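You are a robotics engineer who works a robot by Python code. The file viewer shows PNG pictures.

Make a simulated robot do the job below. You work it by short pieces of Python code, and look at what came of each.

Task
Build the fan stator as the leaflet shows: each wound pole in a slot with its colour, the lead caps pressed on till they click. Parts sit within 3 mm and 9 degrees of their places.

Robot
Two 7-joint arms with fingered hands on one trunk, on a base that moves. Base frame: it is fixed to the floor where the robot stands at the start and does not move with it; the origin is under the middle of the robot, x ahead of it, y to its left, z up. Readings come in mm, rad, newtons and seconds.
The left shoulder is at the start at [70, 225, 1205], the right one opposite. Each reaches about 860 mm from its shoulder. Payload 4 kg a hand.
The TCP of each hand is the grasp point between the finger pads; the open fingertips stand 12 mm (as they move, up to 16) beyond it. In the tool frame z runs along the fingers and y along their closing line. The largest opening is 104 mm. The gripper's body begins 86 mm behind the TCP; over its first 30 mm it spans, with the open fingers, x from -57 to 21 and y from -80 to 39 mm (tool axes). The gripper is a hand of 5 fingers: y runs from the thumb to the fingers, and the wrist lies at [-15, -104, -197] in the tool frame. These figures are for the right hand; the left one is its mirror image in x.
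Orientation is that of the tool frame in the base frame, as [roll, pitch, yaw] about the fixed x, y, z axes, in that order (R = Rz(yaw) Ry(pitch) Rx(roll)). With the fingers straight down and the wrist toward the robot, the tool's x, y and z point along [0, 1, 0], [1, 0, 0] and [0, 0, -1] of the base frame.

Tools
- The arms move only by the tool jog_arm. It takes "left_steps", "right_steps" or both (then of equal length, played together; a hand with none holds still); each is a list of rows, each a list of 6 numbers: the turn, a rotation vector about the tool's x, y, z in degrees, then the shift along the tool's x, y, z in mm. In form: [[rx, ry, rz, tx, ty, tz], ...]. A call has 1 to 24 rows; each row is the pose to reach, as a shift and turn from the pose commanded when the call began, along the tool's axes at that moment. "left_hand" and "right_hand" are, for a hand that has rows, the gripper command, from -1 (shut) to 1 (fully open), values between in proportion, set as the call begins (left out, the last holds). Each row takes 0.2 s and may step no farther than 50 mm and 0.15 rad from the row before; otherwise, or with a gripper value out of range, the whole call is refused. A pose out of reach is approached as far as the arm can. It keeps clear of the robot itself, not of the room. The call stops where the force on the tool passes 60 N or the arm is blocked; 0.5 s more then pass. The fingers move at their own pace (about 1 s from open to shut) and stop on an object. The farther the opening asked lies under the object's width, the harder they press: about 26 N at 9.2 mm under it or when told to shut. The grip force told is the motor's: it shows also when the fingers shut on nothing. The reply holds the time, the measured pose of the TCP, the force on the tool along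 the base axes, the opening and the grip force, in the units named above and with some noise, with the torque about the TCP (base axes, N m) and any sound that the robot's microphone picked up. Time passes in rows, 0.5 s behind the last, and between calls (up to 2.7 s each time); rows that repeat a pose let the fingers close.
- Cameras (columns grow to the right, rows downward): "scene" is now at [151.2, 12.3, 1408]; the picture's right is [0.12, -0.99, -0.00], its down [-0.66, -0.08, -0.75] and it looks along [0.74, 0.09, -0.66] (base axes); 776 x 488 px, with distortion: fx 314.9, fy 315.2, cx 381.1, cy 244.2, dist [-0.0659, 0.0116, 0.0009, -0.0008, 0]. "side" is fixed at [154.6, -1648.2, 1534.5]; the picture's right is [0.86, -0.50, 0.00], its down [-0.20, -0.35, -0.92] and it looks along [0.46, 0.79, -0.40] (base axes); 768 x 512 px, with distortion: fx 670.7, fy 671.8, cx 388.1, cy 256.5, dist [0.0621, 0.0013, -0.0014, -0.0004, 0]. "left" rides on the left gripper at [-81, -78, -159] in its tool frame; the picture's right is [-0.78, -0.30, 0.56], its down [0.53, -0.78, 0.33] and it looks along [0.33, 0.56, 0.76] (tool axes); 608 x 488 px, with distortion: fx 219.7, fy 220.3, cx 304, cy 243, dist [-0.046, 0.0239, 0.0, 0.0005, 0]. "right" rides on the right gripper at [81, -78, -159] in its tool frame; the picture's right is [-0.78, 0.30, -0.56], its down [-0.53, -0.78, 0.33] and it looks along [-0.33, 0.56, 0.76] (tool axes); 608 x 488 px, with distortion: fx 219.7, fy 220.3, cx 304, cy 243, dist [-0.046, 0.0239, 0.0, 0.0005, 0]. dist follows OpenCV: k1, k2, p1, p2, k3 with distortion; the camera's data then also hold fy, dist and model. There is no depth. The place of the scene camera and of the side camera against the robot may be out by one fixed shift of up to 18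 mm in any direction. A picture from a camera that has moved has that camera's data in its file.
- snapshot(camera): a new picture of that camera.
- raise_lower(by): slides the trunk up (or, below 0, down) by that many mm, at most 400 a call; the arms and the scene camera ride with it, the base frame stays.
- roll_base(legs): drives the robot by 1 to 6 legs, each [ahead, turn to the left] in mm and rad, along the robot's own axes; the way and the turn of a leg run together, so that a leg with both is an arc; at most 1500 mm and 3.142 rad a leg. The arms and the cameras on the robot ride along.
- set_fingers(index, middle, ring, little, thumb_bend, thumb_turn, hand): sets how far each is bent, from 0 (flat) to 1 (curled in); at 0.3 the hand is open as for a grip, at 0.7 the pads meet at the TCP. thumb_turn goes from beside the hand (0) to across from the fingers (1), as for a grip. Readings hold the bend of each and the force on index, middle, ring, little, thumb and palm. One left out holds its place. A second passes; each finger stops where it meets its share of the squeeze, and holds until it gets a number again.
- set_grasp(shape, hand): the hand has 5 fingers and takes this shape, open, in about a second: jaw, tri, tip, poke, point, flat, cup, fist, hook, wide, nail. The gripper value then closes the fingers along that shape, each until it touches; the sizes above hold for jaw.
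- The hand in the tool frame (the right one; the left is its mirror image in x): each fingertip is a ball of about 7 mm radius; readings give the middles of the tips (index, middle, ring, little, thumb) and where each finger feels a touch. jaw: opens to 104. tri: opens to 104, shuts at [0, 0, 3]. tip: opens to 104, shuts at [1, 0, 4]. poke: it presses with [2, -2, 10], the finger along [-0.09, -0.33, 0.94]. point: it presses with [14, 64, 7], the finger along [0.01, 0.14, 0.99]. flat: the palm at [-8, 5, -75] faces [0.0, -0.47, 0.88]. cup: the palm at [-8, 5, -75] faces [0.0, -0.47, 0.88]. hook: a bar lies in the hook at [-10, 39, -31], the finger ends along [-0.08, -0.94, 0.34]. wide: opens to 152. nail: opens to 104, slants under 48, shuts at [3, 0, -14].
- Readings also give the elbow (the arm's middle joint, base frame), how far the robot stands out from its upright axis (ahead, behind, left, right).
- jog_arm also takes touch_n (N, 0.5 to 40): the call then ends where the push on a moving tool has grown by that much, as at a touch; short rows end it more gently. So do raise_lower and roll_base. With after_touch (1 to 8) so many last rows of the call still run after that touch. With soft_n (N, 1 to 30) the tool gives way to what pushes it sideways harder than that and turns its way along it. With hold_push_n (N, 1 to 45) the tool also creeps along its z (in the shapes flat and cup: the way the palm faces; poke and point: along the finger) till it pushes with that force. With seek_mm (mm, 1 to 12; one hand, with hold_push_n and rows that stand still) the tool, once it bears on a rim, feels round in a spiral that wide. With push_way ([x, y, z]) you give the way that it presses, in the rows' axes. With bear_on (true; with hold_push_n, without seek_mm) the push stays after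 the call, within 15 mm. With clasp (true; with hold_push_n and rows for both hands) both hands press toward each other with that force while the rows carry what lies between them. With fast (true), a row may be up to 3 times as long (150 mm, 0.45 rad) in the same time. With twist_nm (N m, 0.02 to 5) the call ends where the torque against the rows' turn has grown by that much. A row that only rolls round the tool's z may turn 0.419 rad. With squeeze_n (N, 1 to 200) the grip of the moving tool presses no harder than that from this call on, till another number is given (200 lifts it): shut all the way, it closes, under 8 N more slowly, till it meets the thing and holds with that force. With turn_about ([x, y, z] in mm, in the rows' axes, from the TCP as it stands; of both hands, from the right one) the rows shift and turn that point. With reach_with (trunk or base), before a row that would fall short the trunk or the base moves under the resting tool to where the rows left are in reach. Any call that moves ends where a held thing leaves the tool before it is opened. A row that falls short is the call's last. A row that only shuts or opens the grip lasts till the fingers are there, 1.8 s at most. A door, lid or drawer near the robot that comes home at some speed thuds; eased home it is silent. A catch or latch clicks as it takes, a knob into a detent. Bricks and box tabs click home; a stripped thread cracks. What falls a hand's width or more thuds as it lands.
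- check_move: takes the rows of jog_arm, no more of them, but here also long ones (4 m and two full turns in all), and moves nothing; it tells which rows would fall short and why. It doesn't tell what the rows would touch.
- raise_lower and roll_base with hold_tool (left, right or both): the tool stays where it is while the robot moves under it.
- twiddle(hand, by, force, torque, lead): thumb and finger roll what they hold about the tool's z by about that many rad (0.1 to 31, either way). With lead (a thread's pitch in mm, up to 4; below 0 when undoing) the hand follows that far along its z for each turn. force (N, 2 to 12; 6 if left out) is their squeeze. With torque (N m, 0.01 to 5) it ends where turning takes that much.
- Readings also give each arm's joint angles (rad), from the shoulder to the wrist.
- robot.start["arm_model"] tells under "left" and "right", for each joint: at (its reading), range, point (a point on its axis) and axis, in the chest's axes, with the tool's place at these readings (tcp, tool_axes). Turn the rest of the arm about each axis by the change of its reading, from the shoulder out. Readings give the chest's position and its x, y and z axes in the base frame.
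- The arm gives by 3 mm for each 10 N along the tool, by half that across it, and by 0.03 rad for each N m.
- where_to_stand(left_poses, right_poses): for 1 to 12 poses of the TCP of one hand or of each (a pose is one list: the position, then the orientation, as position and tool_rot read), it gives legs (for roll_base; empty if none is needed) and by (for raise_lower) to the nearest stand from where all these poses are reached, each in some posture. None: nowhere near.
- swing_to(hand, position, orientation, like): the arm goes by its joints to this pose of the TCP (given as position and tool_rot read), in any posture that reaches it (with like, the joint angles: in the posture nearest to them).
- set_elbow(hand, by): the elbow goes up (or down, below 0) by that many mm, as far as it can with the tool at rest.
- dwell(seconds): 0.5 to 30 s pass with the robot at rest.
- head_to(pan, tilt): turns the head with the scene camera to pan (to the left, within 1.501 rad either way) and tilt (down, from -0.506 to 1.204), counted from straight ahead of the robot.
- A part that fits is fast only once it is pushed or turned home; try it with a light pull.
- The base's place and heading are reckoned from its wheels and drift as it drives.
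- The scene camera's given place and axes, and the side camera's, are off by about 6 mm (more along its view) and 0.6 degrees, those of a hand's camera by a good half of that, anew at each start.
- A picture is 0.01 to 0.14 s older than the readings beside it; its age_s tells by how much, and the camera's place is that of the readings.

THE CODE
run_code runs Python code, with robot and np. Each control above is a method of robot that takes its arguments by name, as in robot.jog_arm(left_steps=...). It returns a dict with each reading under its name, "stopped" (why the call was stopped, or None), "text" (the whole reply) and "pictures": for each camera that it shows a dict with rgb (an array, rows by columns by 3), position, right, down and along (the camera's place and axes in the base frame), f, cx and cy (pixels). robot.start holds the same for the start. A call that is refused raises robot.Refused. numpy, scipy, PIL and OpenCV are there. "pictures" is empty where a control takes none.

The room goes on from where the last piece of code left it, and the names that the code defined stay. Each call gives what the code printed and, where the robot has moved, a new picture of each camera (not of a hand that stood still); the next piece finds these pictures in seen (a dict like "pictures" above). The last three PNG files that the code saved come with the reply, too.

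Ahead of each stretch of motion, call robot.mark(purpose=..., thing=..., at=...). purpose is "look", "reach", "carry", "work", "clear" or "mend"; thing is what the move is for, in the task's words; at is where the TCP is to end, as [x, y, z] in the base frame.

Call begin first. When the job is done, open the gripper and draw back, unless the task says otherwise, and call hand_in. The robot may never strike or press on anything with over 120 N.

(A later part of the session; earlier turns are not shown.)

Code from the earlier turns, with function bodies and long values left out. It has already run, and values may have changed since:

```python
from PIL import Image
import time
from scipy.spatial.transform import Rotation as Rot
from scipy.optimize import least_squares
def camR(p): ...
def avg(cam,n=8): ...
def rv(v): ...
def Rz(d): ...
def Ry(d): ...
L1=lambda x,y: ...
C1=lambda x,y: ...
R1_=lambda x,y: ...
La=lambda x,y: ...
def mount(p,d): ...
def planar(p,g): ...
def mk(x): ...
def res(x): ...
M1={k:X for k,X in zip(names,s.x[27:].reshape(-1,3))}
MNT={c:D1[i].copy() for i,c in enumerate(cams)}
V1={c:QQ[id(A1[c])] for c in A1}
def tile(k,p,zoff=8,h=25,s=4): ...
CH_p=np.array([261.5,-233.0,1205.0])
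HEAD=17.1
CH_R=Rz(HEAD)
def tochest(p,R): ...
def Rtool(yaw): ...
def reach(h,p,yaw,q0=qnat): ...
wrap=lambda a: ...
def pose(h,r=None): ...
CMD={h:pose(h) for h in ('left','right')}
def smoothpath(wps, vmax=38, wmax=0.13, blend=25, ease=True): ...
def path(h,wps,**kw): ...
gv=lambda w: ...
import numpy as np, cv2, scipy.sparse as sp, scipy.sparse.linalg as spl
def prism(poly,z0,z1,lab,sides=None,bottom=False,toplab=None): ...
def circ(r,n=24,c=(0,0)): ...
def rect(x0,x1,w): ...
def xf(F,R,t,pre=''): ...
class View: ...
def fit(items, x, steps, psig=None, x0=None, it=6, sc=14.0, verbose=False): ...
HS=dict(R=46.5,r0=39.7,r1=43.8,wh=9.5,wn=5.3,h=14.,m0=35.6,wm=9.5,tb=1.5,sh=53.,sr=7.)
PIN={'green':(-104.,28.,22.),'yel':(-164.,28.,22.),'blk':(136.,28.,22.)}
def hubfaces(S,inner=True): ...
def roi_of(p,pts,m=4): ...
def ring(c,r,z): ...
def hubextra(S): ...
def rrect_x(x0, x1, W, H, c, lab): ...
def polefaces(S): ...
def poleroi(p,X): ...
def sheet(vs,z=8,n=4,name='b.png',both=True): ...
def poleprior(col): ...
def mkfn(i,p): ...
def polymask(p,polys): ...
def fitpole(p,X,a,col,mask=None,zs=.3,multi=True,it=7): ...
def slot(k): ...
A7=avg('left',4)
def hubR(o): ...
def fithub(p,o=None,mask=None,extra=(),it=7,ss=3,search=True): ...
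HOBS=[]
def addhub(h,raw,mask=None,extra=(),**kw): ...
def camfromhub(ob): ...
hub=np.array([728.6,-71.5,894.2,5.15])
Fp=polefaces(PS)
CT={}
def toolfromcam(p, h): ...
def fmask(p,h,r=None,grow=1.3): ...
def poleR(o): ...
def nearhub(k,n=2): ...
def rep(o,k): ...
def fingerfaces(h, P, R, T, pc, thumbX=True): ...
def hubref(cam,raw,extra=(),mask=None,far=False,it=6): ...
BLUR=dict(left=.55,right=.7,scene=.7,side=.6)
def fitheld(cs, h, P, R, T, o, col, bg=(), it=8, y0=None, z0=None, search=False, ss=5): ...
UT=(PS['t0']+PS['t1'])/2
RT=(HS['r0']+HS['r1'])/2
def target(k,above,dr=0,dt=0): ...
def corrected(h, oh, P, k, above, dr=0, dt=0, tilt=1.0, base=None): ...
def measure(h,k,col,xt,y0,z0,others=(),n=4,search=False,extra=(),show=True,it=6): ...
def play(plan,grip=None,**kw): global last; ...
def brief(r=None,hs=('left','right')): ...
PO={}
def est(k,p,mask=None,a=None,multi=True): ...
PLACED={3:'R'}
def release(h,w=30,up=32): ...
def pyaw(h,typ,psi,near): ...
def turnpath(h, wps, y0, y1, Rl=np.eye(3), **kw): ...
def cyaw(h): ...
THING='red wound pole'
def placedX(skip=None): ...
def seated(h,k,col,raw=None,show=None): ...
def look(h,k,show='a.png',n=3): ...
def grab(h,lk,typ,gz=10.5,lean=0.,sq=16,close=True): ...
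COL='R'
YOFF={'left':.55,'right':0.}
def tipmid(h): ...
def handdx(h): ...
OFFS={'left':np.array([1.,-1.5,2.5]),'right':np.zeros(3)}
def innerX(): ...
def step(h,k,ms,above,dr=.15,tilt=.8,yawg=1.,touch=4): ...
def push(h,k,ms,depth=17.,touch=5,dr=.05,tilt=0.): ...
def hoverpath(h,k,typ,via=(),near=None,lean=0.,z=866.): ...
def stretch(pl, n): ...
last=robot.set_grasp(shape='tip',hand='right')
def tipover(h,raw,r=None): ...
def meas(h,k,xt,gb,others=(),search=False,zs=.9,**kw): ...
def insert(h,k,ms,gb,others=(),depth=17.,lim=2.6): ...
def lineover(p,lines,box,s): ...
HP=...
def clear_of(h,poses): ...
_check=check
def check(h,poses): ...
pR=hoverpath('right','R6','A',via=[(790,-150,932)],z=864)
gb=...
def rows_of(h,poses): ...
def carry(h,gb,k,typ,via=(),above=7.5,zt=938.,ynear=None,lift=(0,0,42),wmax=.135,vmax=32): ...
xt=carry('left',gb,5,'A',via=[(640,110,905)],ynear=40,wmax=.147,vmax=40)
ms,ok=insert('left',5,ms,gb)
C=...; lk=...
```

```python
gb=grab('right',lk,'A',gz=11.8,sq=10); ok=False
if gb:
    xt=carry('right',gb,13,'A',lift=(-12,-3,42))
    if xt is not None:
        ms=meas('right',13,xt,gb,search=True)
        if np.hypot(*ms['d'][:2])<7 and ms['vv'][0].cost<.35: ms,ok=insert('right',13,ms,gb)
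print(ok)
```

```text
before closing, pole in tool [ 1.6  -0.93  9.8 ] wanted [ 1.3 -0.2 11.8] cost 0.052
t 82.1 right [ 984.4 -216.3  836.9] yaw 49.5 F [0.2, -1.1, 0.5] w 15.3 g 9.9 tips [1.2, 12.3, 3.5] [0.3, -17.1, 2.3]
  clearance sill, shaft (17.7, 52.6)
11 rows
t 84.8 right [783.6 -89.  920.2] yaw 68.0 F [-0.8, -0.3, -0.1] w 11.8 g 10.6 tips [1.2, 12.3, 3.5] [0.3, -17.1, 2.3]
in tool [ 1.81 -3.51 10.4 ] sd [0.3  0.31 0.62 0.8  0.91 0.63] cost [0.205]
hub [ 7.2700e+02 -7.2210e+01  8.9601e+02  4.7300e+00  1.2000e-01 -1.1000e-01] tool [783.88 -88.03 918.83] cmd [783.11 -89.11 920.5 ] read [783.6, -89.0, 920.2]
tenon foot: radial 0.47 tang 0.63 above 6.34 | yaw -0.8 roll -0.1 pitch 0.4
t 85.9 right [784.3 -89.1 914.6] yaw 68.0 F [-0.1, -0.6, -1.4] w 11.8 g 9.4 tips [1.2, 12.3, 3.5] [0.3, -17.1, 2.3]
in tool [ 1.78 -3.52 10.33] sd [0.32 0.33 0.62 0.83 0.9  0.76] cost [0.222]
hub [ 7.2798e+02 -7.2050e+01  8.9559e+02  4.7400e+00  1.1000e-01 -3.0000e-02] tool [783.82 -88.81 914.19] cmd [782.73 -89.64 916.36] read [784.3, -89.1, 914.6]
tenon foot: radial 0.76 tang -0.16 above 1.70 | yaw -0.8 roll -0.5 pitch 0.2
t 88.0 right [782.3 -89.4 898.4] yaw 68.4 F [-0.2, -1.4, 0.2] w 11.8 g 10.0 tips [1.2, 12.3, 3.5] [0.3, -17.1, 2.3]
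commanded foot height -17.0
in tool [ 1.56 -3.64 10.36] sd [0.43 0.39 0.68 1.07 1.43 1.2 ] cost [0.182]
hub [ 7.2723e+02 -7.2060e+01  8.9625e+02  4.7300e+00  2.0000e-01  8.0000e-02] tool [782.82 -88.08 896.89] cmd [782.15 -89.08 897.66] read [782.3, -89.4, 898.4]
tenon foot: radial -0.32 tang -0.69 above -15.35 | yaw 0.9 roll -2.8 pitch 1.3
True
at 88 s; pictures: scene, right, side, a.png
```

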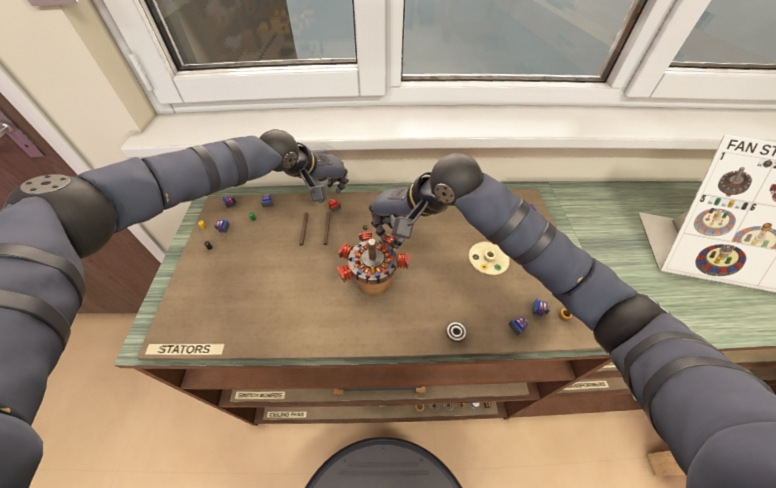

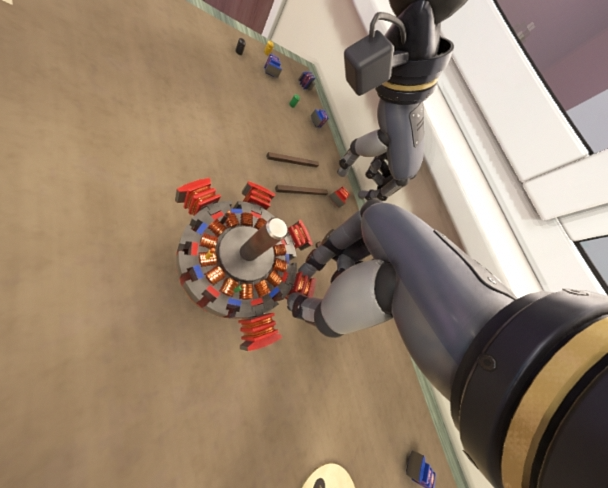

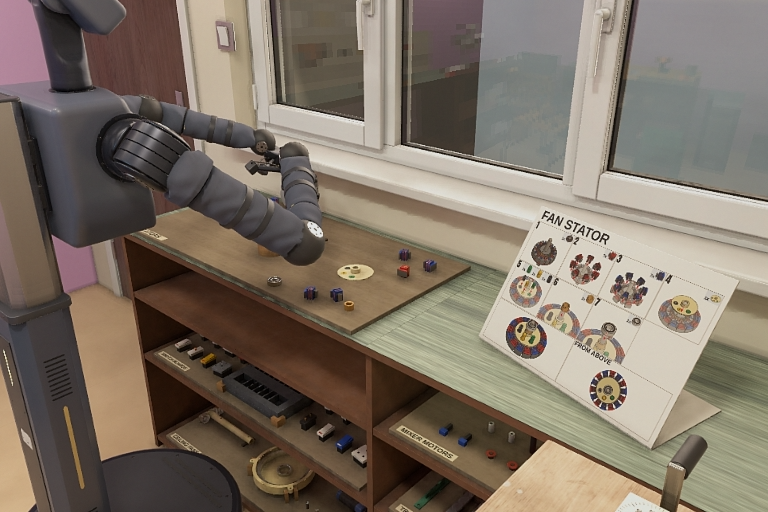

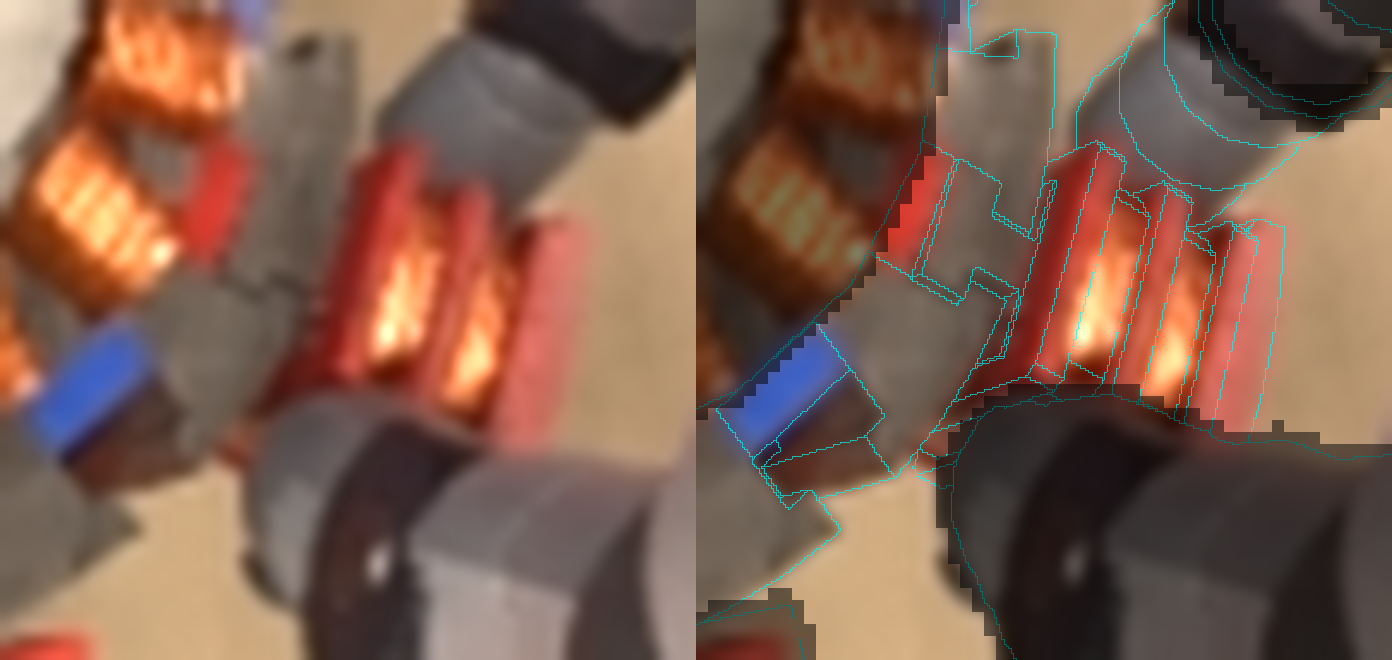

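```python
release('right'); x,CR=seated('right',13,'R')
pR=hoverpath('right','R7','A',via=[(810,-150,932)],near=-40)
lk=look('left','R4',show='b.png')
if pR and lk['cost']<.25:
    robot.mark(purpose='reach',thing=THING,at=[float(PO['R7'][0]),float(PO['R7'][1]),838.0])
    play({'right':pR},{'right':gv(34)}); brief(hs=['right'])
    gb=grab('left',lk,'B',gz=10.5,sq=10,lean=15)
    if gb:
        xt=carry('left',gb,7,'B',via=[(700,45,940),(640,-15,942)],lift=(-14,-4,38),ynear=-80,zt=942)
        if xt is not None: ms=meas('left',7,xt,gb,search=True,others=('scene',)); sheet(ms['vv']+[ms['vh']],name='c.png')
```

```text
hub [ 7.2754e+02 -7.2320e+01  8.9454e+02  4.7300e+00  1.5000e-01  1.0000e-01] seated offset rad/tan/up [ 0.15  0.04 -0.35] ang [ 1.1 -0.2  2.9] cost 0.351
  clearance sill, shaft (69.5, 62.1)
right R7 yaw -61 18 every row is in reach
R4 was [ 904.3   91.2  826.1 -123.9] now [ 904.45   91.17  826.31 -123.36] cost 0.109 tool [902.6  95.1 860.9]
t 94.4 right [ 952.8 -378.9  866.7] yaw -60.4 F [0.0, -0.3, -0.1] w 33.6 g 0.0 tips [0.1, 23.7, 4.2] [0.0, -24.8, 3.0]
before closing, pole in tool [-2.04  1.69 10.88] wanted [-2.81  0.8  10.26] cost 0.103
t 96.7 left [905.1  90.9 840.3] yaw -33.1 F [-0.1, 0.2, -0.5] w 18.6 g 10.2 tips [-0.6, 15.7, 4.1] [-0.4, -15.5, 2.0]
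  clearance sill, shaft (19.4, 31.3)
14 rows
t 100.0 left [674.5 -72.9 921.2] yaw -83.1 F [-1.4, 0.3, -0.8] w 18.0 g 10.1 tips [-1.3, 15.5, 4.1] [-0.9, -14.0, 1.6]
in tool [-2.19  1.17 10.5 ] sd [0.22 0.23 0.38 0.99 1.08 0.74] cost [0.159, 0.083]
hub [ 7.2891e+02 -7.4080e+01  8.9497e+02  5.2500e+00  1.8000e-01 -2.8000e-01] tool [672.03 -72.23 919.6 ] cmd [673.85 -78.44 922.23] read [674.5, -72.9, 921.2]
tenon foot: radial 0.61 tang -3.17 above 6.78 | yaw 0.3 roll 0.4 pitch 0.4
at 100 s; pictures: scene, right, left, side, b.png, a.png, c.png
```

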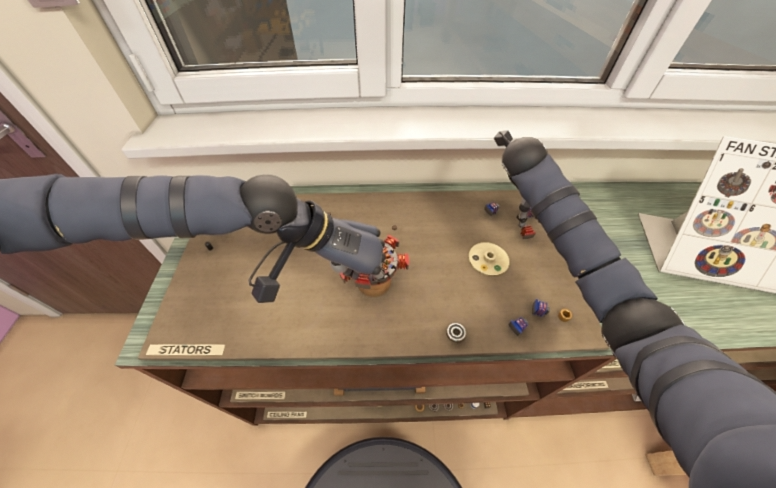

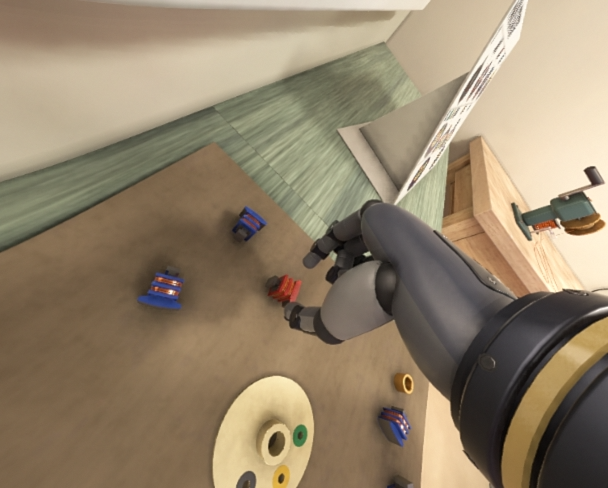

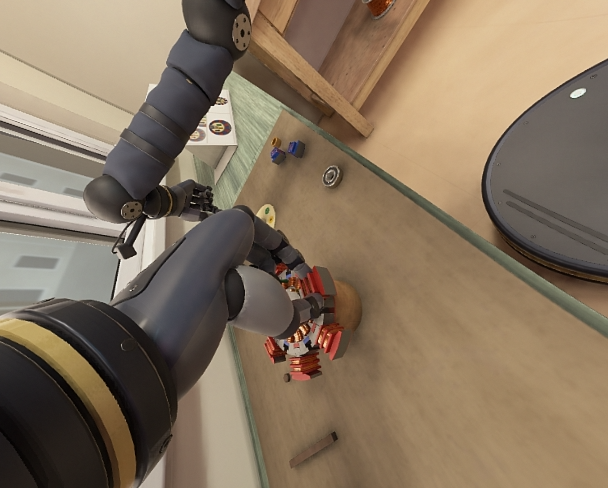

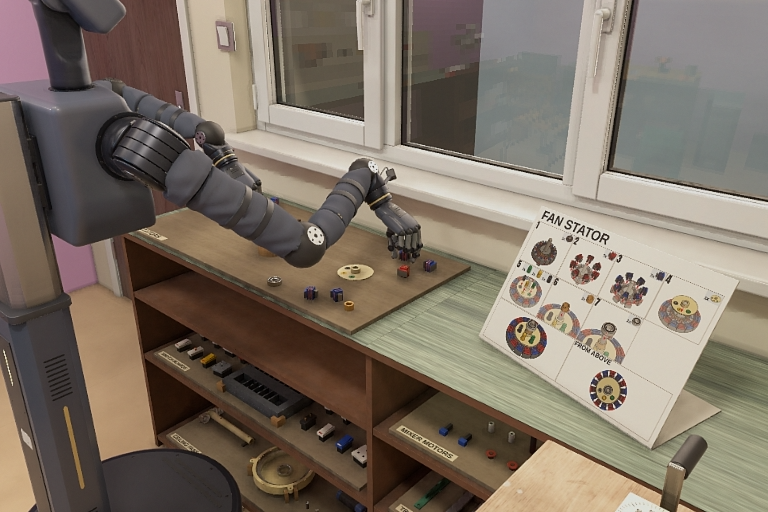

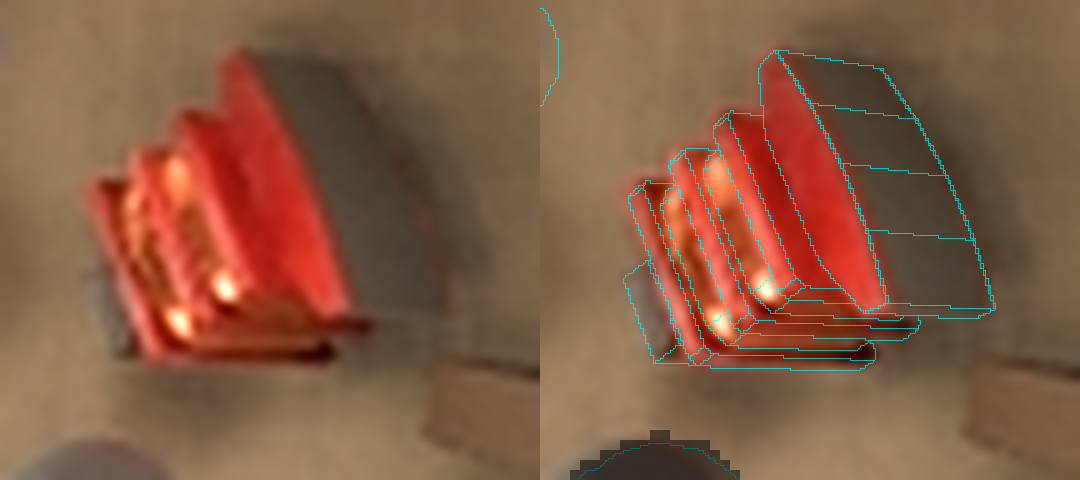

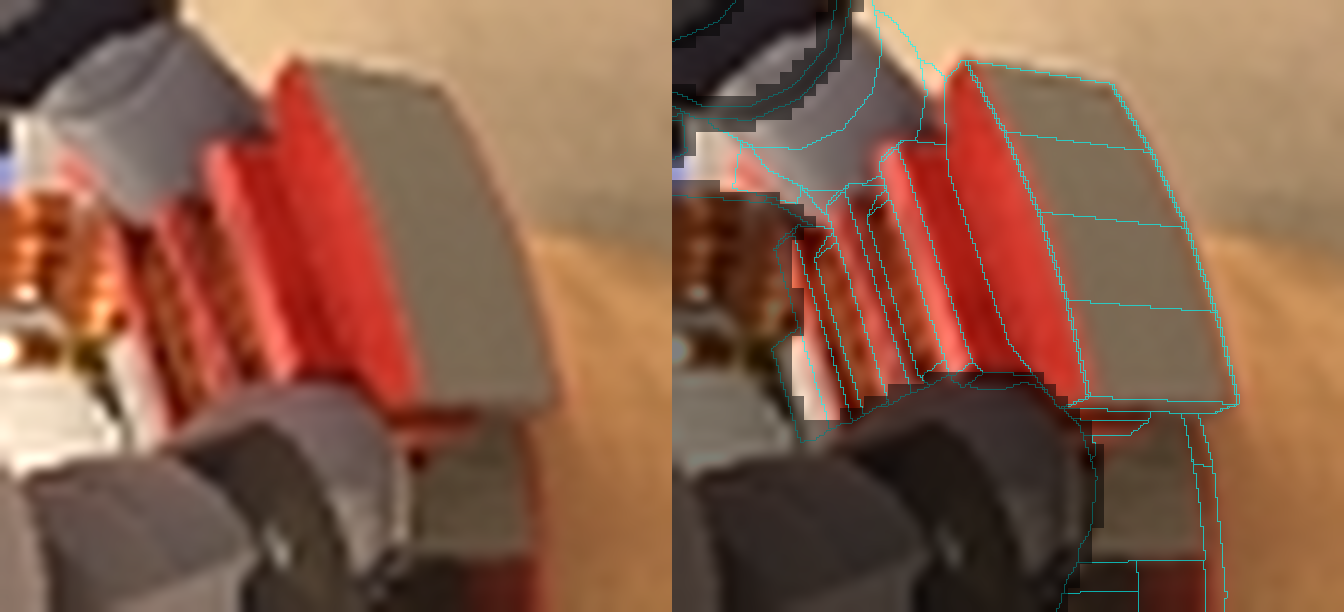

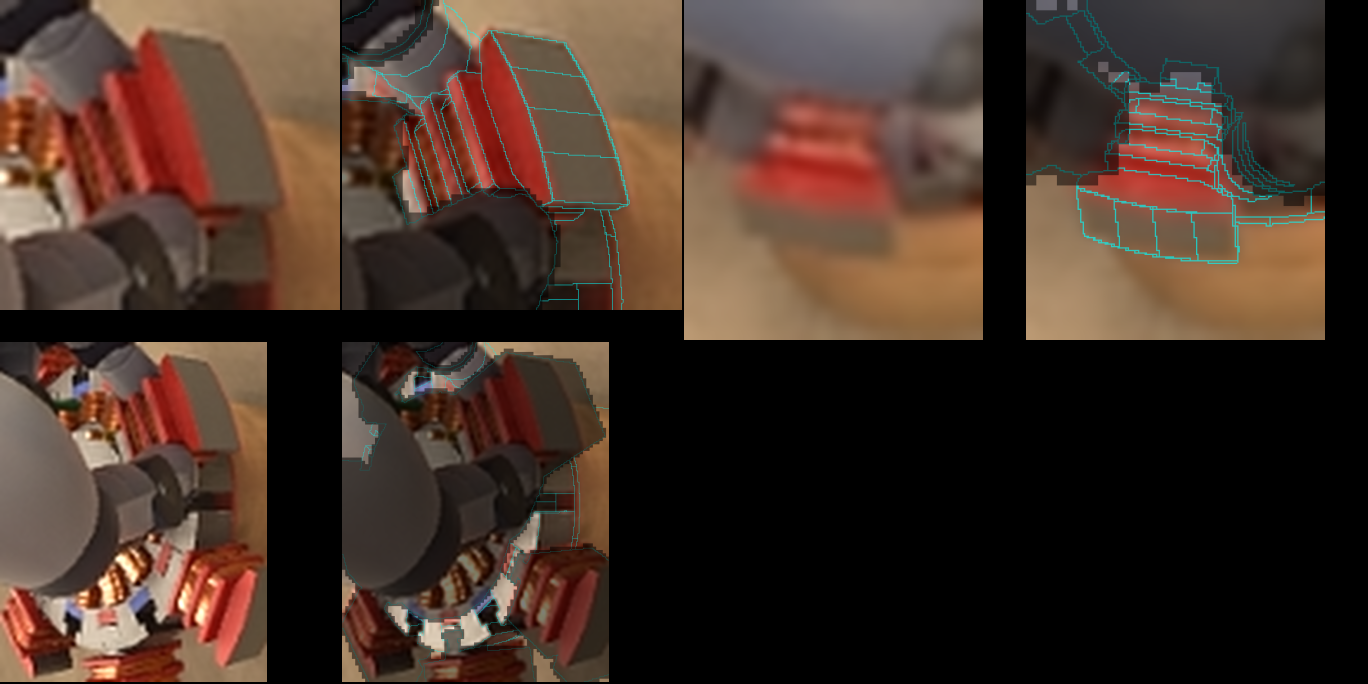

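```python
MNT0={h:MNT[h].copy() for h in MNT}
def toolfromcam(p,h):
    d=MNT0[h]; Rc=camR(p)@rv(d[3:]).T; pc=p['position']-Rc@d[:3]; R=Rc@CT[h][1].T; return pc-R@CT[h][0],R
def baeval(x,obs):
    r=[]
    for ob in obs:
        d=x[4:10] if ob['h']=='left' else x[10:16]; q=mount(ob['raw'],d); p=ob['p']; Rg=camR(p)@camR(q).T
        X=Rg@(x[:3]-q['position'])+p['position']; w=np.degrees(Rot.from_matrix(Rg@Rz(x[3])@hubR(ob['o']).T).as_rotvec())
        r.append(np.r_[X-ob['o'][:3],w[2],w[0],w[1]])
    return np.array(r)
obs=HOBS[:-1]
def bares(x):
    r=baeval(x,obs); out=[]
    for e,ob in zip(r,obs):
        Cv=np.linalg.inv(ob['H'])*2+np.diag([.5,.5,.5,.06,.1,.1])**2; out+=list(np.linalg.solve(np.linalg.cholesky(Cv),e))
    return np.r_[out,x[4:7]/3,x[7:10]/.006,x[10:13]/3,x[13:16]/.006]
s=least_squares(bares,np.r_[hub,MNT['left'],MNT['right']],x_scale=[1]*4+([1]*3+[.003]*3)*2,loss='soft_l1'); xb=s.x
np.set_printoptions(suppress=True,linewidth=150)
print(xb[:4].round(2),xb[4:7].round(2),np.degrees(xb[7:10]).round(2),xb[10:13].round(2),np.degrees(xb[13:]).round(2))
r=baeval(xb,HOBS); print(r.std(0).round(2)); print(np.c_[[ob['h']=='left' for ob in HOBS],r].round(2))
```

```text
[728.52 -72.12 893.32   5.04] [-1.07 -2.58 -0.46] [-0.01  0.27  0.2 ] [-3.52  1.23  2.4 ] [-0.19  0.1   0.04]
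[0.4  0.6  0.54 0.05 0.12 0.11]
[[ 1.   -0.28  0.65 -0.31  0.02 -0.04  0.32]
 [ 1.    0.06  0.54  0.78 -0.11 -0.1  -0.1 ]
 [ 1.   -0.71  0.04 -0.19  0.03 -0.06 -0.04]
 [ 1.    0.81 -0.27 -1.36 -0.07  0.01  0.01]
 [ 1.   -0.07 -0.08  0.52 -0.08  0.07 -0.  ]
 [ 1.   -0.01 -0.58  0.17  0.   -0.1   0.15]
 [ 0.    0.02 -0.06  1.06 -0.04 -0.1  -0.17]
 [ 1.   -0.18  0.74  0.02  0.05  0.1  -0.02]
 [ 1.   -0.21 -0.75  0.56  0.01 -0.03  0.03]
 [ 1.   -0.19  0.2  -0.6  -0.01 -0.04 -0.04]
 [ 1.    0.47 -0.2   0.43  0.03 -0.13 -0.02]
 [ 1.   -0.61  0.51 -0.25  0.04 -0.18  0.  ]
 [ 1.   -0.38 -0.72 -0.16 -0.03  0.13  0.04]
 [ 1.    0.51  0.24 -0.25 -0.05  0.17  0.06]
 [ 1.    0.68 -0.17 -0.02 -0.01 -0.    0.01]
 [ 1.    0.05 -0.03  0.07 -0.01  0.07  0.  ]
 [ 0.   -0.33  0.81  0.47 -0.    0.1  -0.05]
 [ 0.    0.36 -0.07  0.43 -0.02  0.2  -0.28]
 [ 0.   -0.71 -0.15  0.16  0.05 -0.07  0.18]
 [ 0.   -0.2   0.05 -0.97 -0.07 -0.06  0.07]
 [ 0.    0.22 -1.29 -0.18  0.05 -0.12 -0.11]
 [ 1.    0.41 -0.38  0.18 -0.01  0.03  0.08]
 [ 1.   -0.04  0.23 -0.29  0.01 -0.03  0.07]
 [ 1.    0.01  0.15  0.23  0.09 -0.03 -0.02]
 [ 1.    0.56 -0.66 -0.01  0.09  0.16  0.09]
 [ 0.    0.43  0.17 -0.71 -0.02 -0.17  0.08]
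 [ 0.   -0.54  0.02 -0.3  -0.03 -0.16  0.01]
 [ 0.    0.2   0.02 -0.95 -0.02 -0.24 -0.1 ]
 [ 0.   -0.1   0.25  0.76 -0.02 -0.19 -0.12]
 [ 1.   -0.25  2.16  0.37 -0.14 -0.22 -0.02]]
at 100 s; pictures: none, as the robot has not moved
```

```python
hub_old=hub.copy(); hub=xb[:4].copy(); MNT['left']=xb[4:10].copy(); MNT['right']=xb[10:16].copy(); PZ=825.1
def rebase(p):
    Rg=Rz(hub[3]-hub_old[3]); q=dict(p); q['position']=Rg@(p['position']-hub_old[:3])+hub[:3]; q['right'],q['down'],q['along']=(Rg@camR(p)).T; return q
for k in PO: PO[k][:3]+=hub[:3]-hub_old[:3]
Cl,Crr=rebase(C),rebase(CR)
def hubextra(S):
    F=prism(circ(S['sr']+1.5,10),0,S['sh']+1.5,'X','X',toplab='X')
    for a,r,z in PIN.values(): F+=prism(circ(3.5,6,(r*np.cos(np.radians(a)),r*np.sin(np.radians(a)))),0,z+3,'X','X',toplab='X')
    return F
Fh=hubfaces(HS)+hubextra(HS)
BODY={'left':[(0,296),(60,297),(100,299),(150,258),(200,220),(240,203),(256,210),(262,235),(282,262),(292,290),(297,312),(296,335),(278,344),(232,330),(200,372),(180,410),(160,470),(140,488),(0,488)],
      'right':[(608,288),(540,288),(515,293),(470,255),(410,208),(374,197),(360,205),(352,230),(330,270),(325,295),(318,315),(322,335),(340,342),(390,325),(420,360),(450,400),(465,450),(485,488),(608,488)]}
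BM={h:polymask(A7,[BODY[h]]) for h in BODY}
SEAT={k:np.array([.3,0,-.7,0,0,2.5]) for k in PLACED}
def seatfaces(k,s=None,local=False):
    s=SEAT[k] if s is None else s; a=k*360/14+(0 if local else hub[3]); Rt=Rz(a)
    return xf(Fp,poleR([0,0,0,a+s[3],s[4],s[5]]),(0 if local else hub[:3])+Rt@(np.array([RT-UT,0,-8])+s[:3]),'p%d%s_'%(k,PLACED.get(k,COL)))
PRI={c:poleprior(c) for c in 'RB'}
def anyprior(l):
    if l[0] in 'gcw': return PRI[COL](l)
    if l[0]=='p': a,b=l.split('_',1); r_=PRI[a[-1]](b); return (r_[0],r_[1]*.5)
def fitseat(k,cs,it=6,ps=(.35,.25,.6,1.2,.8,1.),x0=(.3,0,-.7,0,0,2.5),ex=None):
    X,_=target(k,-16); items=[]
    for j,(nm,p) in enumerate(cs):
        v=View(p,poleroi(p,X),ss=4,cell=5,blur=BLUR[nm],mask=BM.get(nm)); bg=nearhub(k)+innerX()+sum([seatfaces(q) for q in PLACED if q!=k and min((q-k)%14,(k-q)%14)<=2],[])+(ex[j] if ex else [])
        items.append((v,lambda x,p=p,bg=bg:(seatfaces(k,x)+bg,camR(p),p['position']),list(range(6)),anyprior))
    x,_=fit(items,SEAT.get(k,np.array(x0)),[.25,.25,.25,1,1,1],ps,x0=x0,it=it,sc=16); SEAT[k]=x; print('seat',k,x.round(2),[round(i[0].cost,2) for i in items]); return [i[0] for i in items]
vv=[]
for k in (1,3,5,11): vv+=fitseat(k,[('left',Cl),('right',Crr)] if k!=5 else [('right',Crr)])
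vv+=fitseat(13,[('right',Crr)])
sheet(vv,name='b.png',both=False)
def hubref(cam,raw,extra=(),mask=None,far=False,it=7,skip=None):
    p=mount(raw,MNT[cam]); o=np.r_[hub,0,0]; F=Fh+sum([seatfaces(k,local=True) for k in PLACED if k!=skip],[])
    v=View(p,roi_of(p,np.vstack([ring(o,70,o[2]+5),ring(o,70,o[2]-19)]),2),ss=5 if far else 3,mask=BM.get(cam),blur=BLUR[cam])
    fn=lambda x:(xf(F,hubR(x),x[:3])+list(extra),camR(p),p['position'])
    o,Hm=fit([(v,fn,list(range(6)),anyprior)],o,[.3,.3,.35,.35,.5,.5],[2,2,2,.25,.2,.2] if cam=='scene' else [.7,.7,.7,.08,.13,.13],it=it)
    return camfromhub(dict(p=p,o=o)),o,Hm,v
def measure(h,k,col,xt,y0,z0,others=(),n=4,search=False,show=True,it=6,raw=None):
    raw=raw or avg(h,n); p=mount(raw,MNT[h]); P,R=toolfromcam(p,h); T=last[h+'_fingertips']
    ang=np.r_[xt[3:]]; blk=xf(prism(rect(-9,9,22),-14,14,'X','X',toplab='X')+prism(rect(8,16,30),-10,10,'X','X',toplab='X')+prism(rect(-17.5,-8,12.5),-9.5,9.5,'X','X',toplab='X'),poleR(xt),P+R@xt[:3])
    C,o,Hm,vh=hubref(h,raw,blk+fingerfaces(h,P,R,T,p['position']))
    P,R=toolfromcam(C,h); cs=[(h,C)]
    for c in others:
        rw=avg(c,n); cs.append((c,hubref(c,rw,blk+fingerfaces(h,P,R,T,rw['position']),far=True)[0]))
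    bg=nearhub(k)+innerX()+sum([seatfaces(q) for q in PLACED if min((q-k)%14,(k-q)%14)<=2],[])
    oh,x,vv=fitheld(cs,h,P,R,T,np.r_[P+R@xt[:3],ang],col,bg,y0=y0,z0=z0,search=search,it=it)
    print('hub err',(o-np.r_[hub,0,0]).round(2),'sd',np.sqrt(np.diag(np.linalg.inv(Hm)))[:3].round(2),'tool-cmd',(P-CMD[h][0]).round(1)); d=rep(oh,k)
    if show: Image.fromarray(np.hstack(vv[0].show(12,1.5))).save('a.png')
    return dict(o=oh,x=x,P=P,R=R,d=d,vv=vv,C=C,vh=vh,raw=raw)
def fitheld(cs,h,P,R,T,o,col,bg=(),it=8,y0=None,z0=None,search=False,ss=5):
    items=[]
    for nm,p in cs:
        v=View(p,poleroi(p,o[:3]),ss=ss,cell=5,blur=BLUR[nm],mask=BM.get(nm)); ex=fingerfaces(h,P,R,T,p['position'])+list(bg)
        items.append((v,lambda x,p=p,ex=ex:(xf(Fp,poleR(x),P+R@x[:3])+ex,camR(p),p['position']),list(range(6)),anyprior))
    x=np.r_[R.T@(o[:3]-P),o[3:]]; x0=x.copy(); ps=np.array([10,10,10,20,10,10.])
    if y0: x0[1],ps[1]=y0
    if z0: x0[2],ps[2]=z0
    if search:
        v,fn=items[0][:2]; best=[]
        for du in (-3,-1.5,0,1.5,3):
            for dw in (-1.5,0,1.5):
                q=x+np.r_[du,dw,0,0,0,0]; v.solve(v.render(*fn(q)),anyprior,25); best.append((v.cost,tuple(q)))
        x=np.array(min(best)[1])
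    x,Hm=fit(items,x,[.25,.25,.25,1,1,1],ps,x0=x0,it=it,sc=16)
    print('in tool',x[:3].round(2),'tipmid %.1f'%tipmid(h),'sd',np.sqrt(np.diag(np.linalg.inv(Hm))).round(2),'cost',[round(i[0].cost,3) for i in items])
    return np.r_[P+R@x[:3],x[3:]],x,[i[0] for i in items]
YS={'left':.5,'right':.6}; YOFF['right']=-.5
def meas(h,k,xt,gb,others=(),search=False,zs=.9,**kw):
    return measure(h,k,COL,xt,(tipmid(h)+YOFF[h],YS[h]),(gb['rel'][2]-.3,zs),others=others,search=search,**kw)
t=time.time(); ms=meas('left',7,ms['x'].copy(),gb); print(time.time()-t)
Image.fromarray(np.hstack(ms['vh'].show(6,1.3))).save('c.png')
```

```text
seat 1 [ 0.34  0.14 -0.46  0.23  0.71  2.67] [0.18, 0.14]
seat 3 [ 0.41  0.19 -0.66 -0.1  -0.46  2.96] [0.13, 0.11]
seat 5 [ 0.19 -0.14 -0.72 -0.06 -0.13  2.22] [0.1]
seat 11 [ 0.17 -0.13 -0.37 -0.15  0.39  2.23] [0.19, 0.11]
seat 13 [ 0.24  0.14 -0.8   0.8  -0.33  3.28] [0.27]
in tool [-2.26  1.07 10.32] tipmid 0.8 sd [0.27 0.29 0.47 0.97 1.07 0.78] cost [0.169]
hub err [ 0.16 -2.38 -0.23 -0.05  0.01 -0.01] sd [0.14 0.03 0.13] tool-cmd [-1.8  5.6 -3.6]
tenon foot: radial 0.62 tang -3.25 above 6.84 | yaw 0.3 roll 0.3 pitch 0.5
12.06779432296753
at 100 s; pictures: b.png, a.png, c.png
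```

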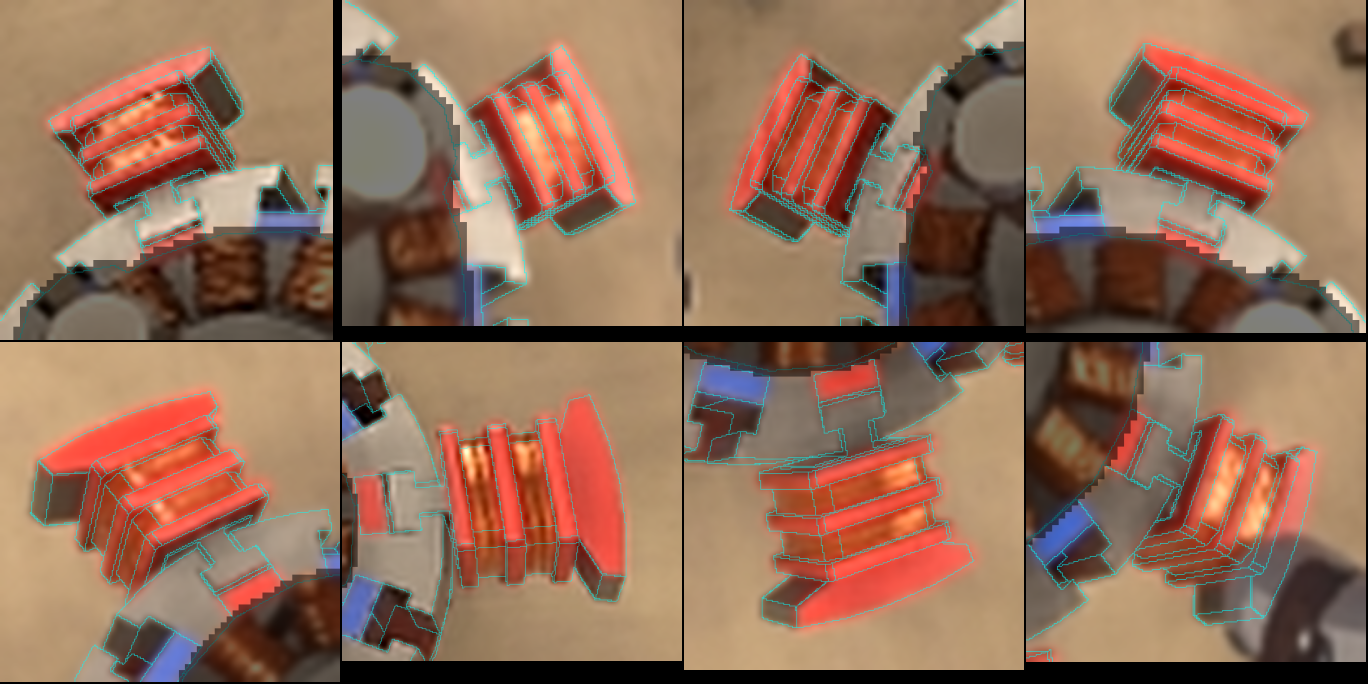

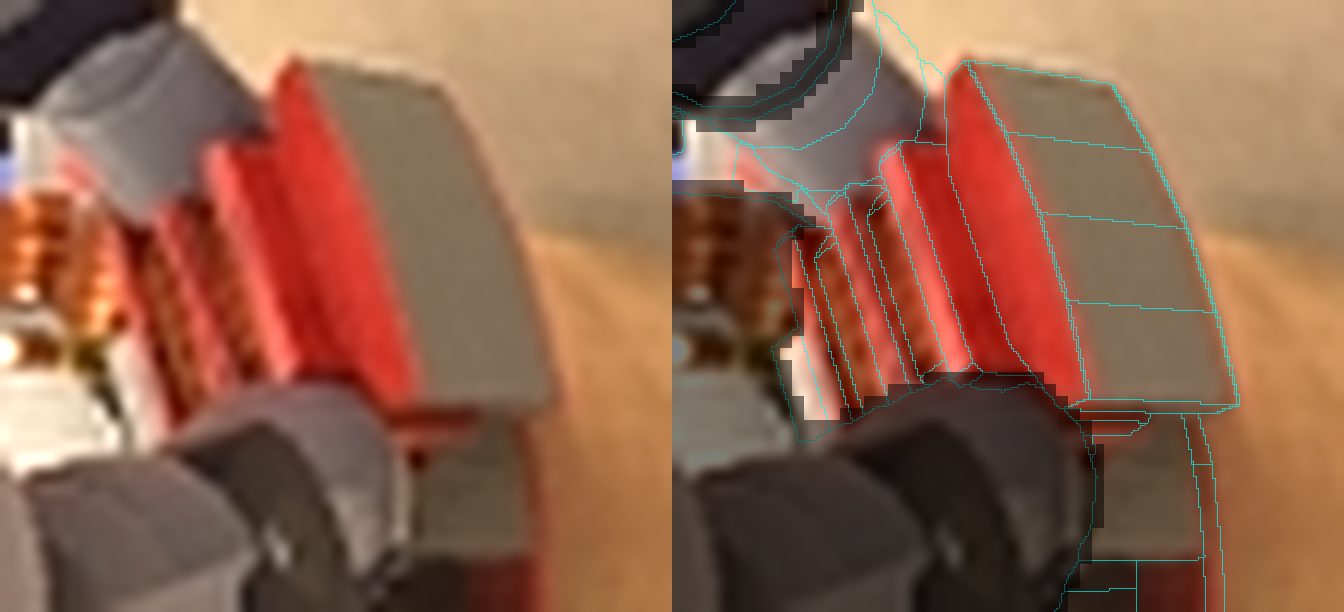

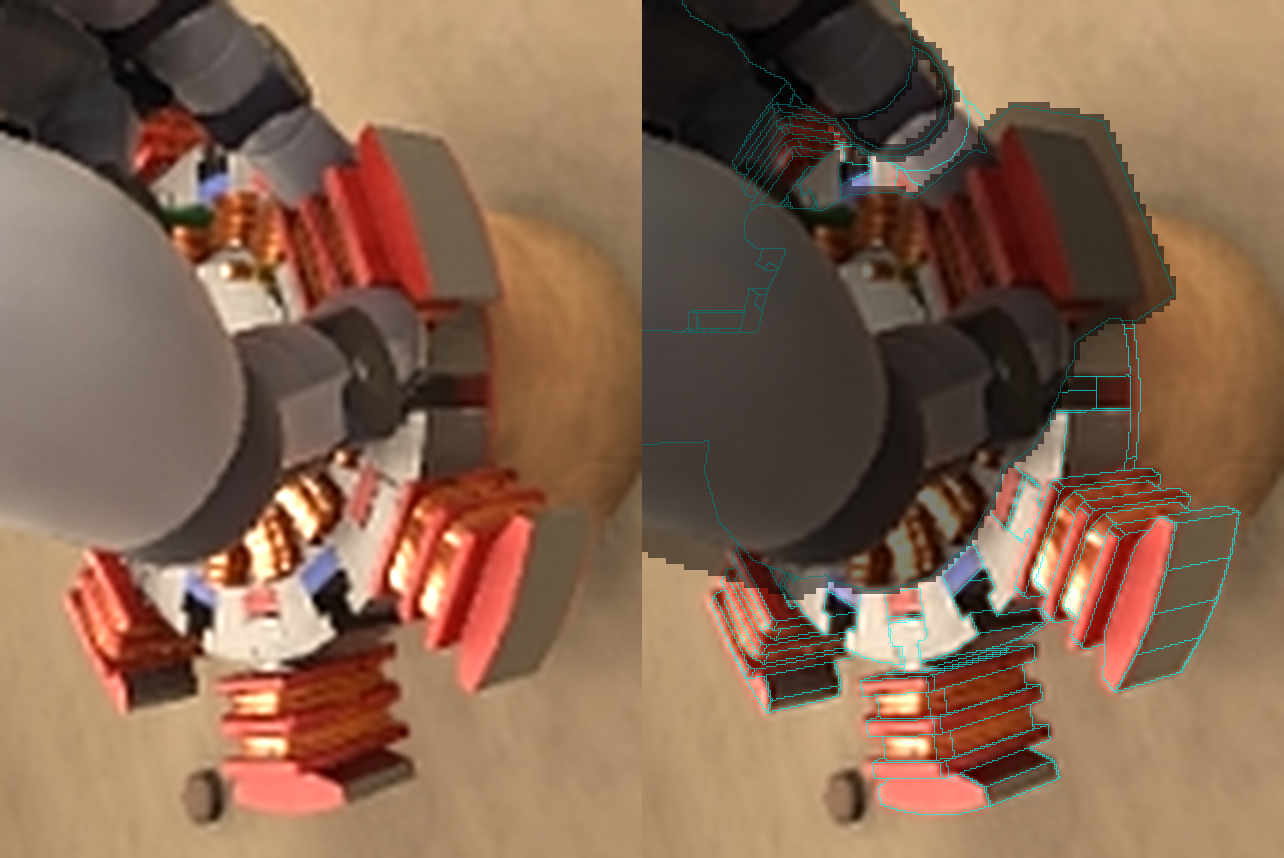

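```python
ms,ok=insert('left',7,ms,gb); print(ok)
```

```text
t 101.0 left [675.2 -79.2 917.8] yaw -83.1 F [-0.9, -0.3, -0.3] w 18.0 g 10.1 tips [-1.3, 15.5, 4.1] [-0.9, -14.0, 1.6]
in tool [-2.2   1.05 10.44] tipmid 0.8 sd [0.28 0.29 0.49 0.95 1.07 0.77] cost [0.183]
hub err [ 0.01  0.45  0.34 -0.04 -0.06  0.05] sd [0.12 0.03 0.11] tool-cmd [-1.8  3.5 -2.3]
tenon foot: radial 0.38 tang 2.13 above 3.41 | yaw 0.5 roll 0.4 pitch 0.6
t 103.5 left [673.3 -77.1 898.1] yaw -83.6 F [-1.0, 0.2, 1.8] w 17.6 g 10.0 tips [-1.4, 14.0, 2.8] [-0.4, -14.9, 3.1]
commanded foot height -17.0
in tool [-2.71  0.36  9.62] tipmid -0.5 sd [0.26 0.28 0.47 0.84 0.93 0.65] cost [0.182]
hub err [-0.97  0.41 -0.89 -0.12 -0.1   0.1 ] sd [0.11 0.03 0.1 ] tool-cmd [-2.1  3.  -0.5]
tenon foot: radial 1.15 tang -0.24 above -14.51 | yaw 0.2 roll 0.3 pitch 0.5
True
at 104 s; pictures: scene, left, side, a.png
```

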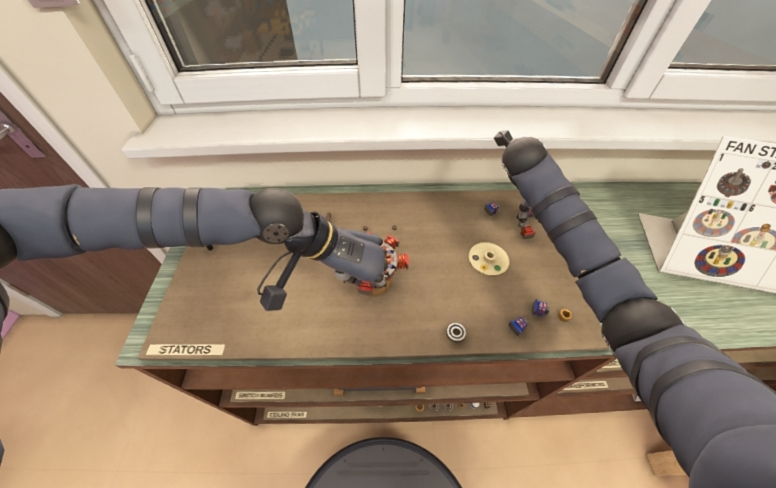

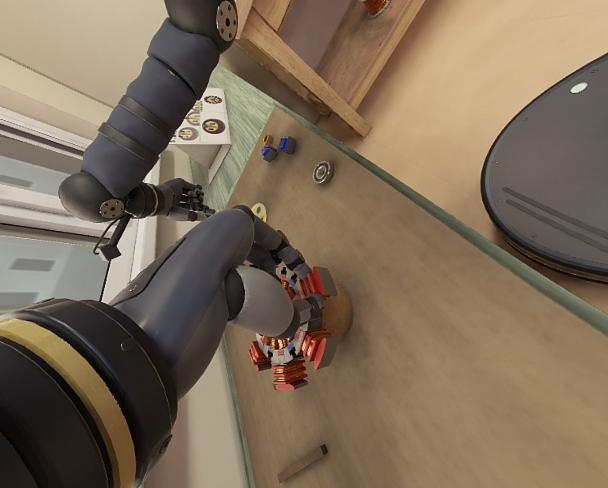

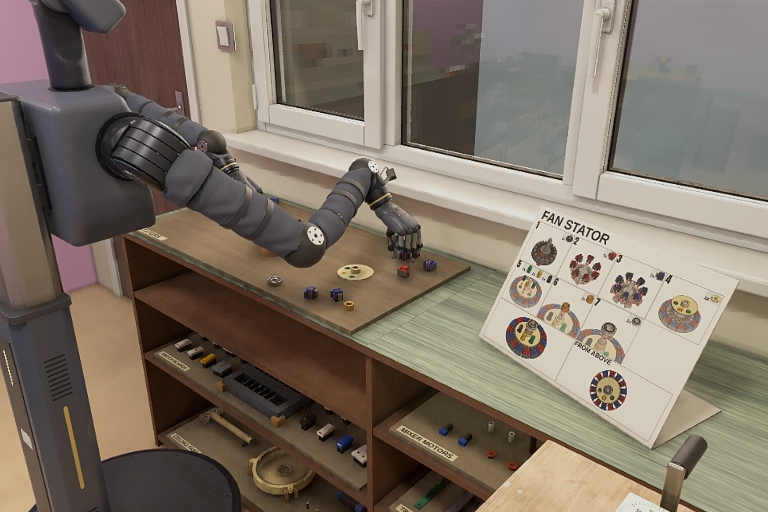

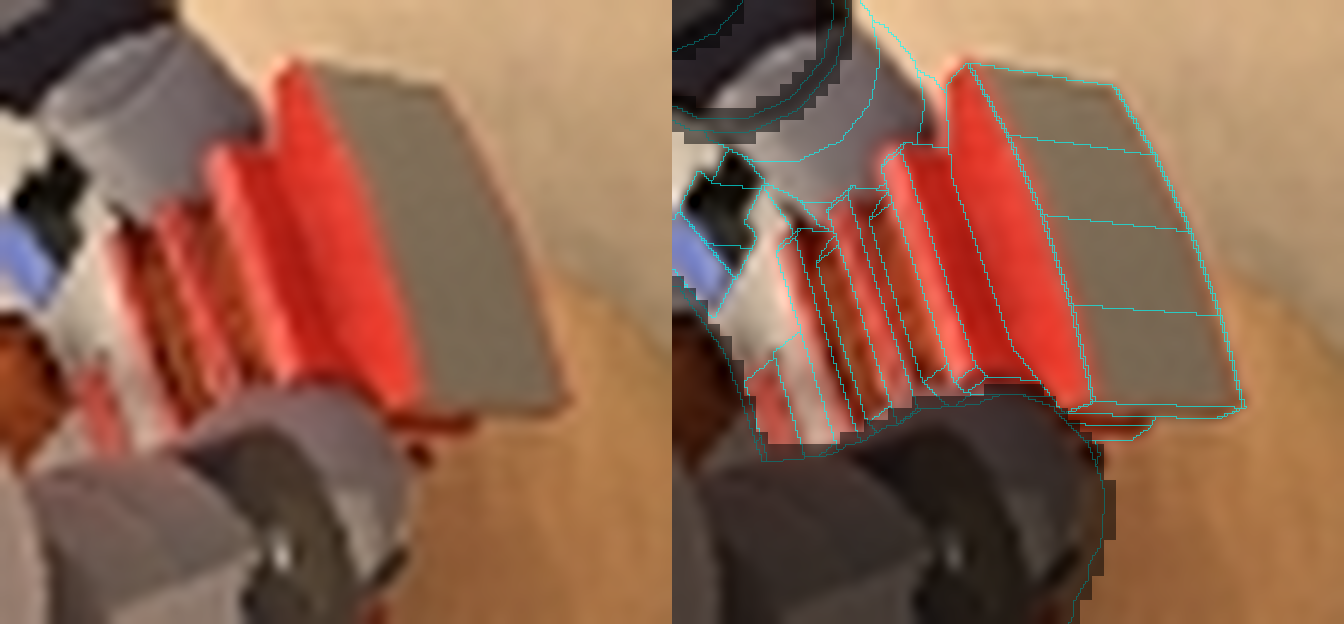

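```python
def seated(h,k,col,show=None):
    raw=avg(h,3); p=mount(raw,MNT[h]); P,R=toolfromcam(p,h); T=last[h+'_fingertips']; X,Rt=target(k,-16)
    blk=xf(prism(rect(-9,9,22),-14,26,'X','X',toplab='X')+prism(rect(8,16,30),-10,20,'X','X',toplab='X'),Rt,X)
    C,o,Hm,vh=hubref(h,raw,blk+fingerfaces(h,P,R,T,p['position']),skip=k); P,R=toolfromcam(C,h); PLACED[k]=col
    ex=fingerfaces(h,P,R,T,C['position']); v=View(C,poleroi(C,X+[0,0,5]),ss=3,cell=5,blur=BLUR[h],mask=BM[h]); bg=nearhub(k)+innerX()+sum([seatfaces(q) for q in PLACED if q!=k and min((q-k)%14,(k-q)%14)<=2],[])+ex; best=[]
    for dz in np.arange(-.7,16,1.):
        s_=np.array([.3,0,dz,0,0,2.5+dz*.15]); v.solve(v.render(seatfaces(k,s_)+bg,camR(C),C['position']),anyprior,25); best.append((v.cost,dz))
    dz=min(best)[1]; SEAT[k]=np.array([.3,0,dz,0,0,2.5]); print('hub err',(o[:3]-hub[:3]).round(2),'scan',dz)
    vv=fitseat(k,[(h,C)],ps=(.35,.25,3,1.2,.8,1.) if dz<2 else (.8,.6,3,3,3,4),x0=SEAT[k].copy(),ex=[ex])
    if show: Image.fromarray(np.hstack(vv[0].show(12,1.5))).save(show)
    return SEAT[k],C
release('left'); x,C=seated('left',7,'R',show='a.png')
COL='B'; res_=[]
for a in range(0,360,45):
    o,v=fitpole(Crr,np.r_[M1['B2'][:2],PZ],a,'B',multi=False,it=10); o2,v2=fitpole(Cl,o[:3],o[3],'B',multi=False,it=8); print(a,o.round(1),round(v.cost,3),o2.round(1),round(v2.cost,3)); res_.append((v.cost+v2.cost,tuple(o),v,v2))
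b=min(res_,key=lambda z:z[0]); PO['B2']=np.array(b[1])
rR=mount(avg('right',3),MNT['right'])
vv=[b[2],b[3],est('B1',Crr),est('B5',rR),est('B4',rR),est('B7',rR),est('B6',V1['right']),est('B3',Crr)]; sheet(vv,name='b.png'); COL='R'
```

```text
hub err [-0.07  0.31  0.  ] scan 0.30000000000000004
seat 7 [ 0.52 -0.04  0.44  0.11  0.31  3.03] [0.14]
0 [841.  355.1 825.1  -5.6] 0.18 [841.9 359.4 825.1  -1.8] 0.208
45 [840.4 356.1 825.   34.5] 0.204 [841.3 358.9 825.1  32.4] 0.203
90 [842.8 354.2 825.   91.8] 0.203 [844.7 357.4 825.  104.3] 0.236
135 [842.2 355.  825.  140.1] 0.147 [844.3 360.7 825.  140.2] 0.177
180 [842.1 354.6 825.1 174.8] 0.205 [842.3 358.5 825.1 176.7] 0.229
225 [843.3 358.1 825.  239.5] 0.181 [844.  362.2 825.  241.9] 0.243
270 [843.2 357.4 825.  253.9] 0.199 [843.7 361.1 825.  262.5] 0.248
315 [840.6 353.9 825.1 314.6] 0.196 [841.9 356.3 825.2 319.7] 0.203
B1 [762.8 324.4 825.1 -76. ] 0.134
B5 [1026.8 -382.3  825.1  -65.9] 0.054
B4 [1009.3 -294.2  825.1  133. ] 0.118
B7 [ 757.1 -408.5  825.    86. ] 0.113
B6 [ 704.2 -370.5  825.1  134.5] 0.093
B3 [ 870.8  259.7  825.1 -149.4] 0.091
at 105 s; pictures: scene, left, side, a.png, b.png
```

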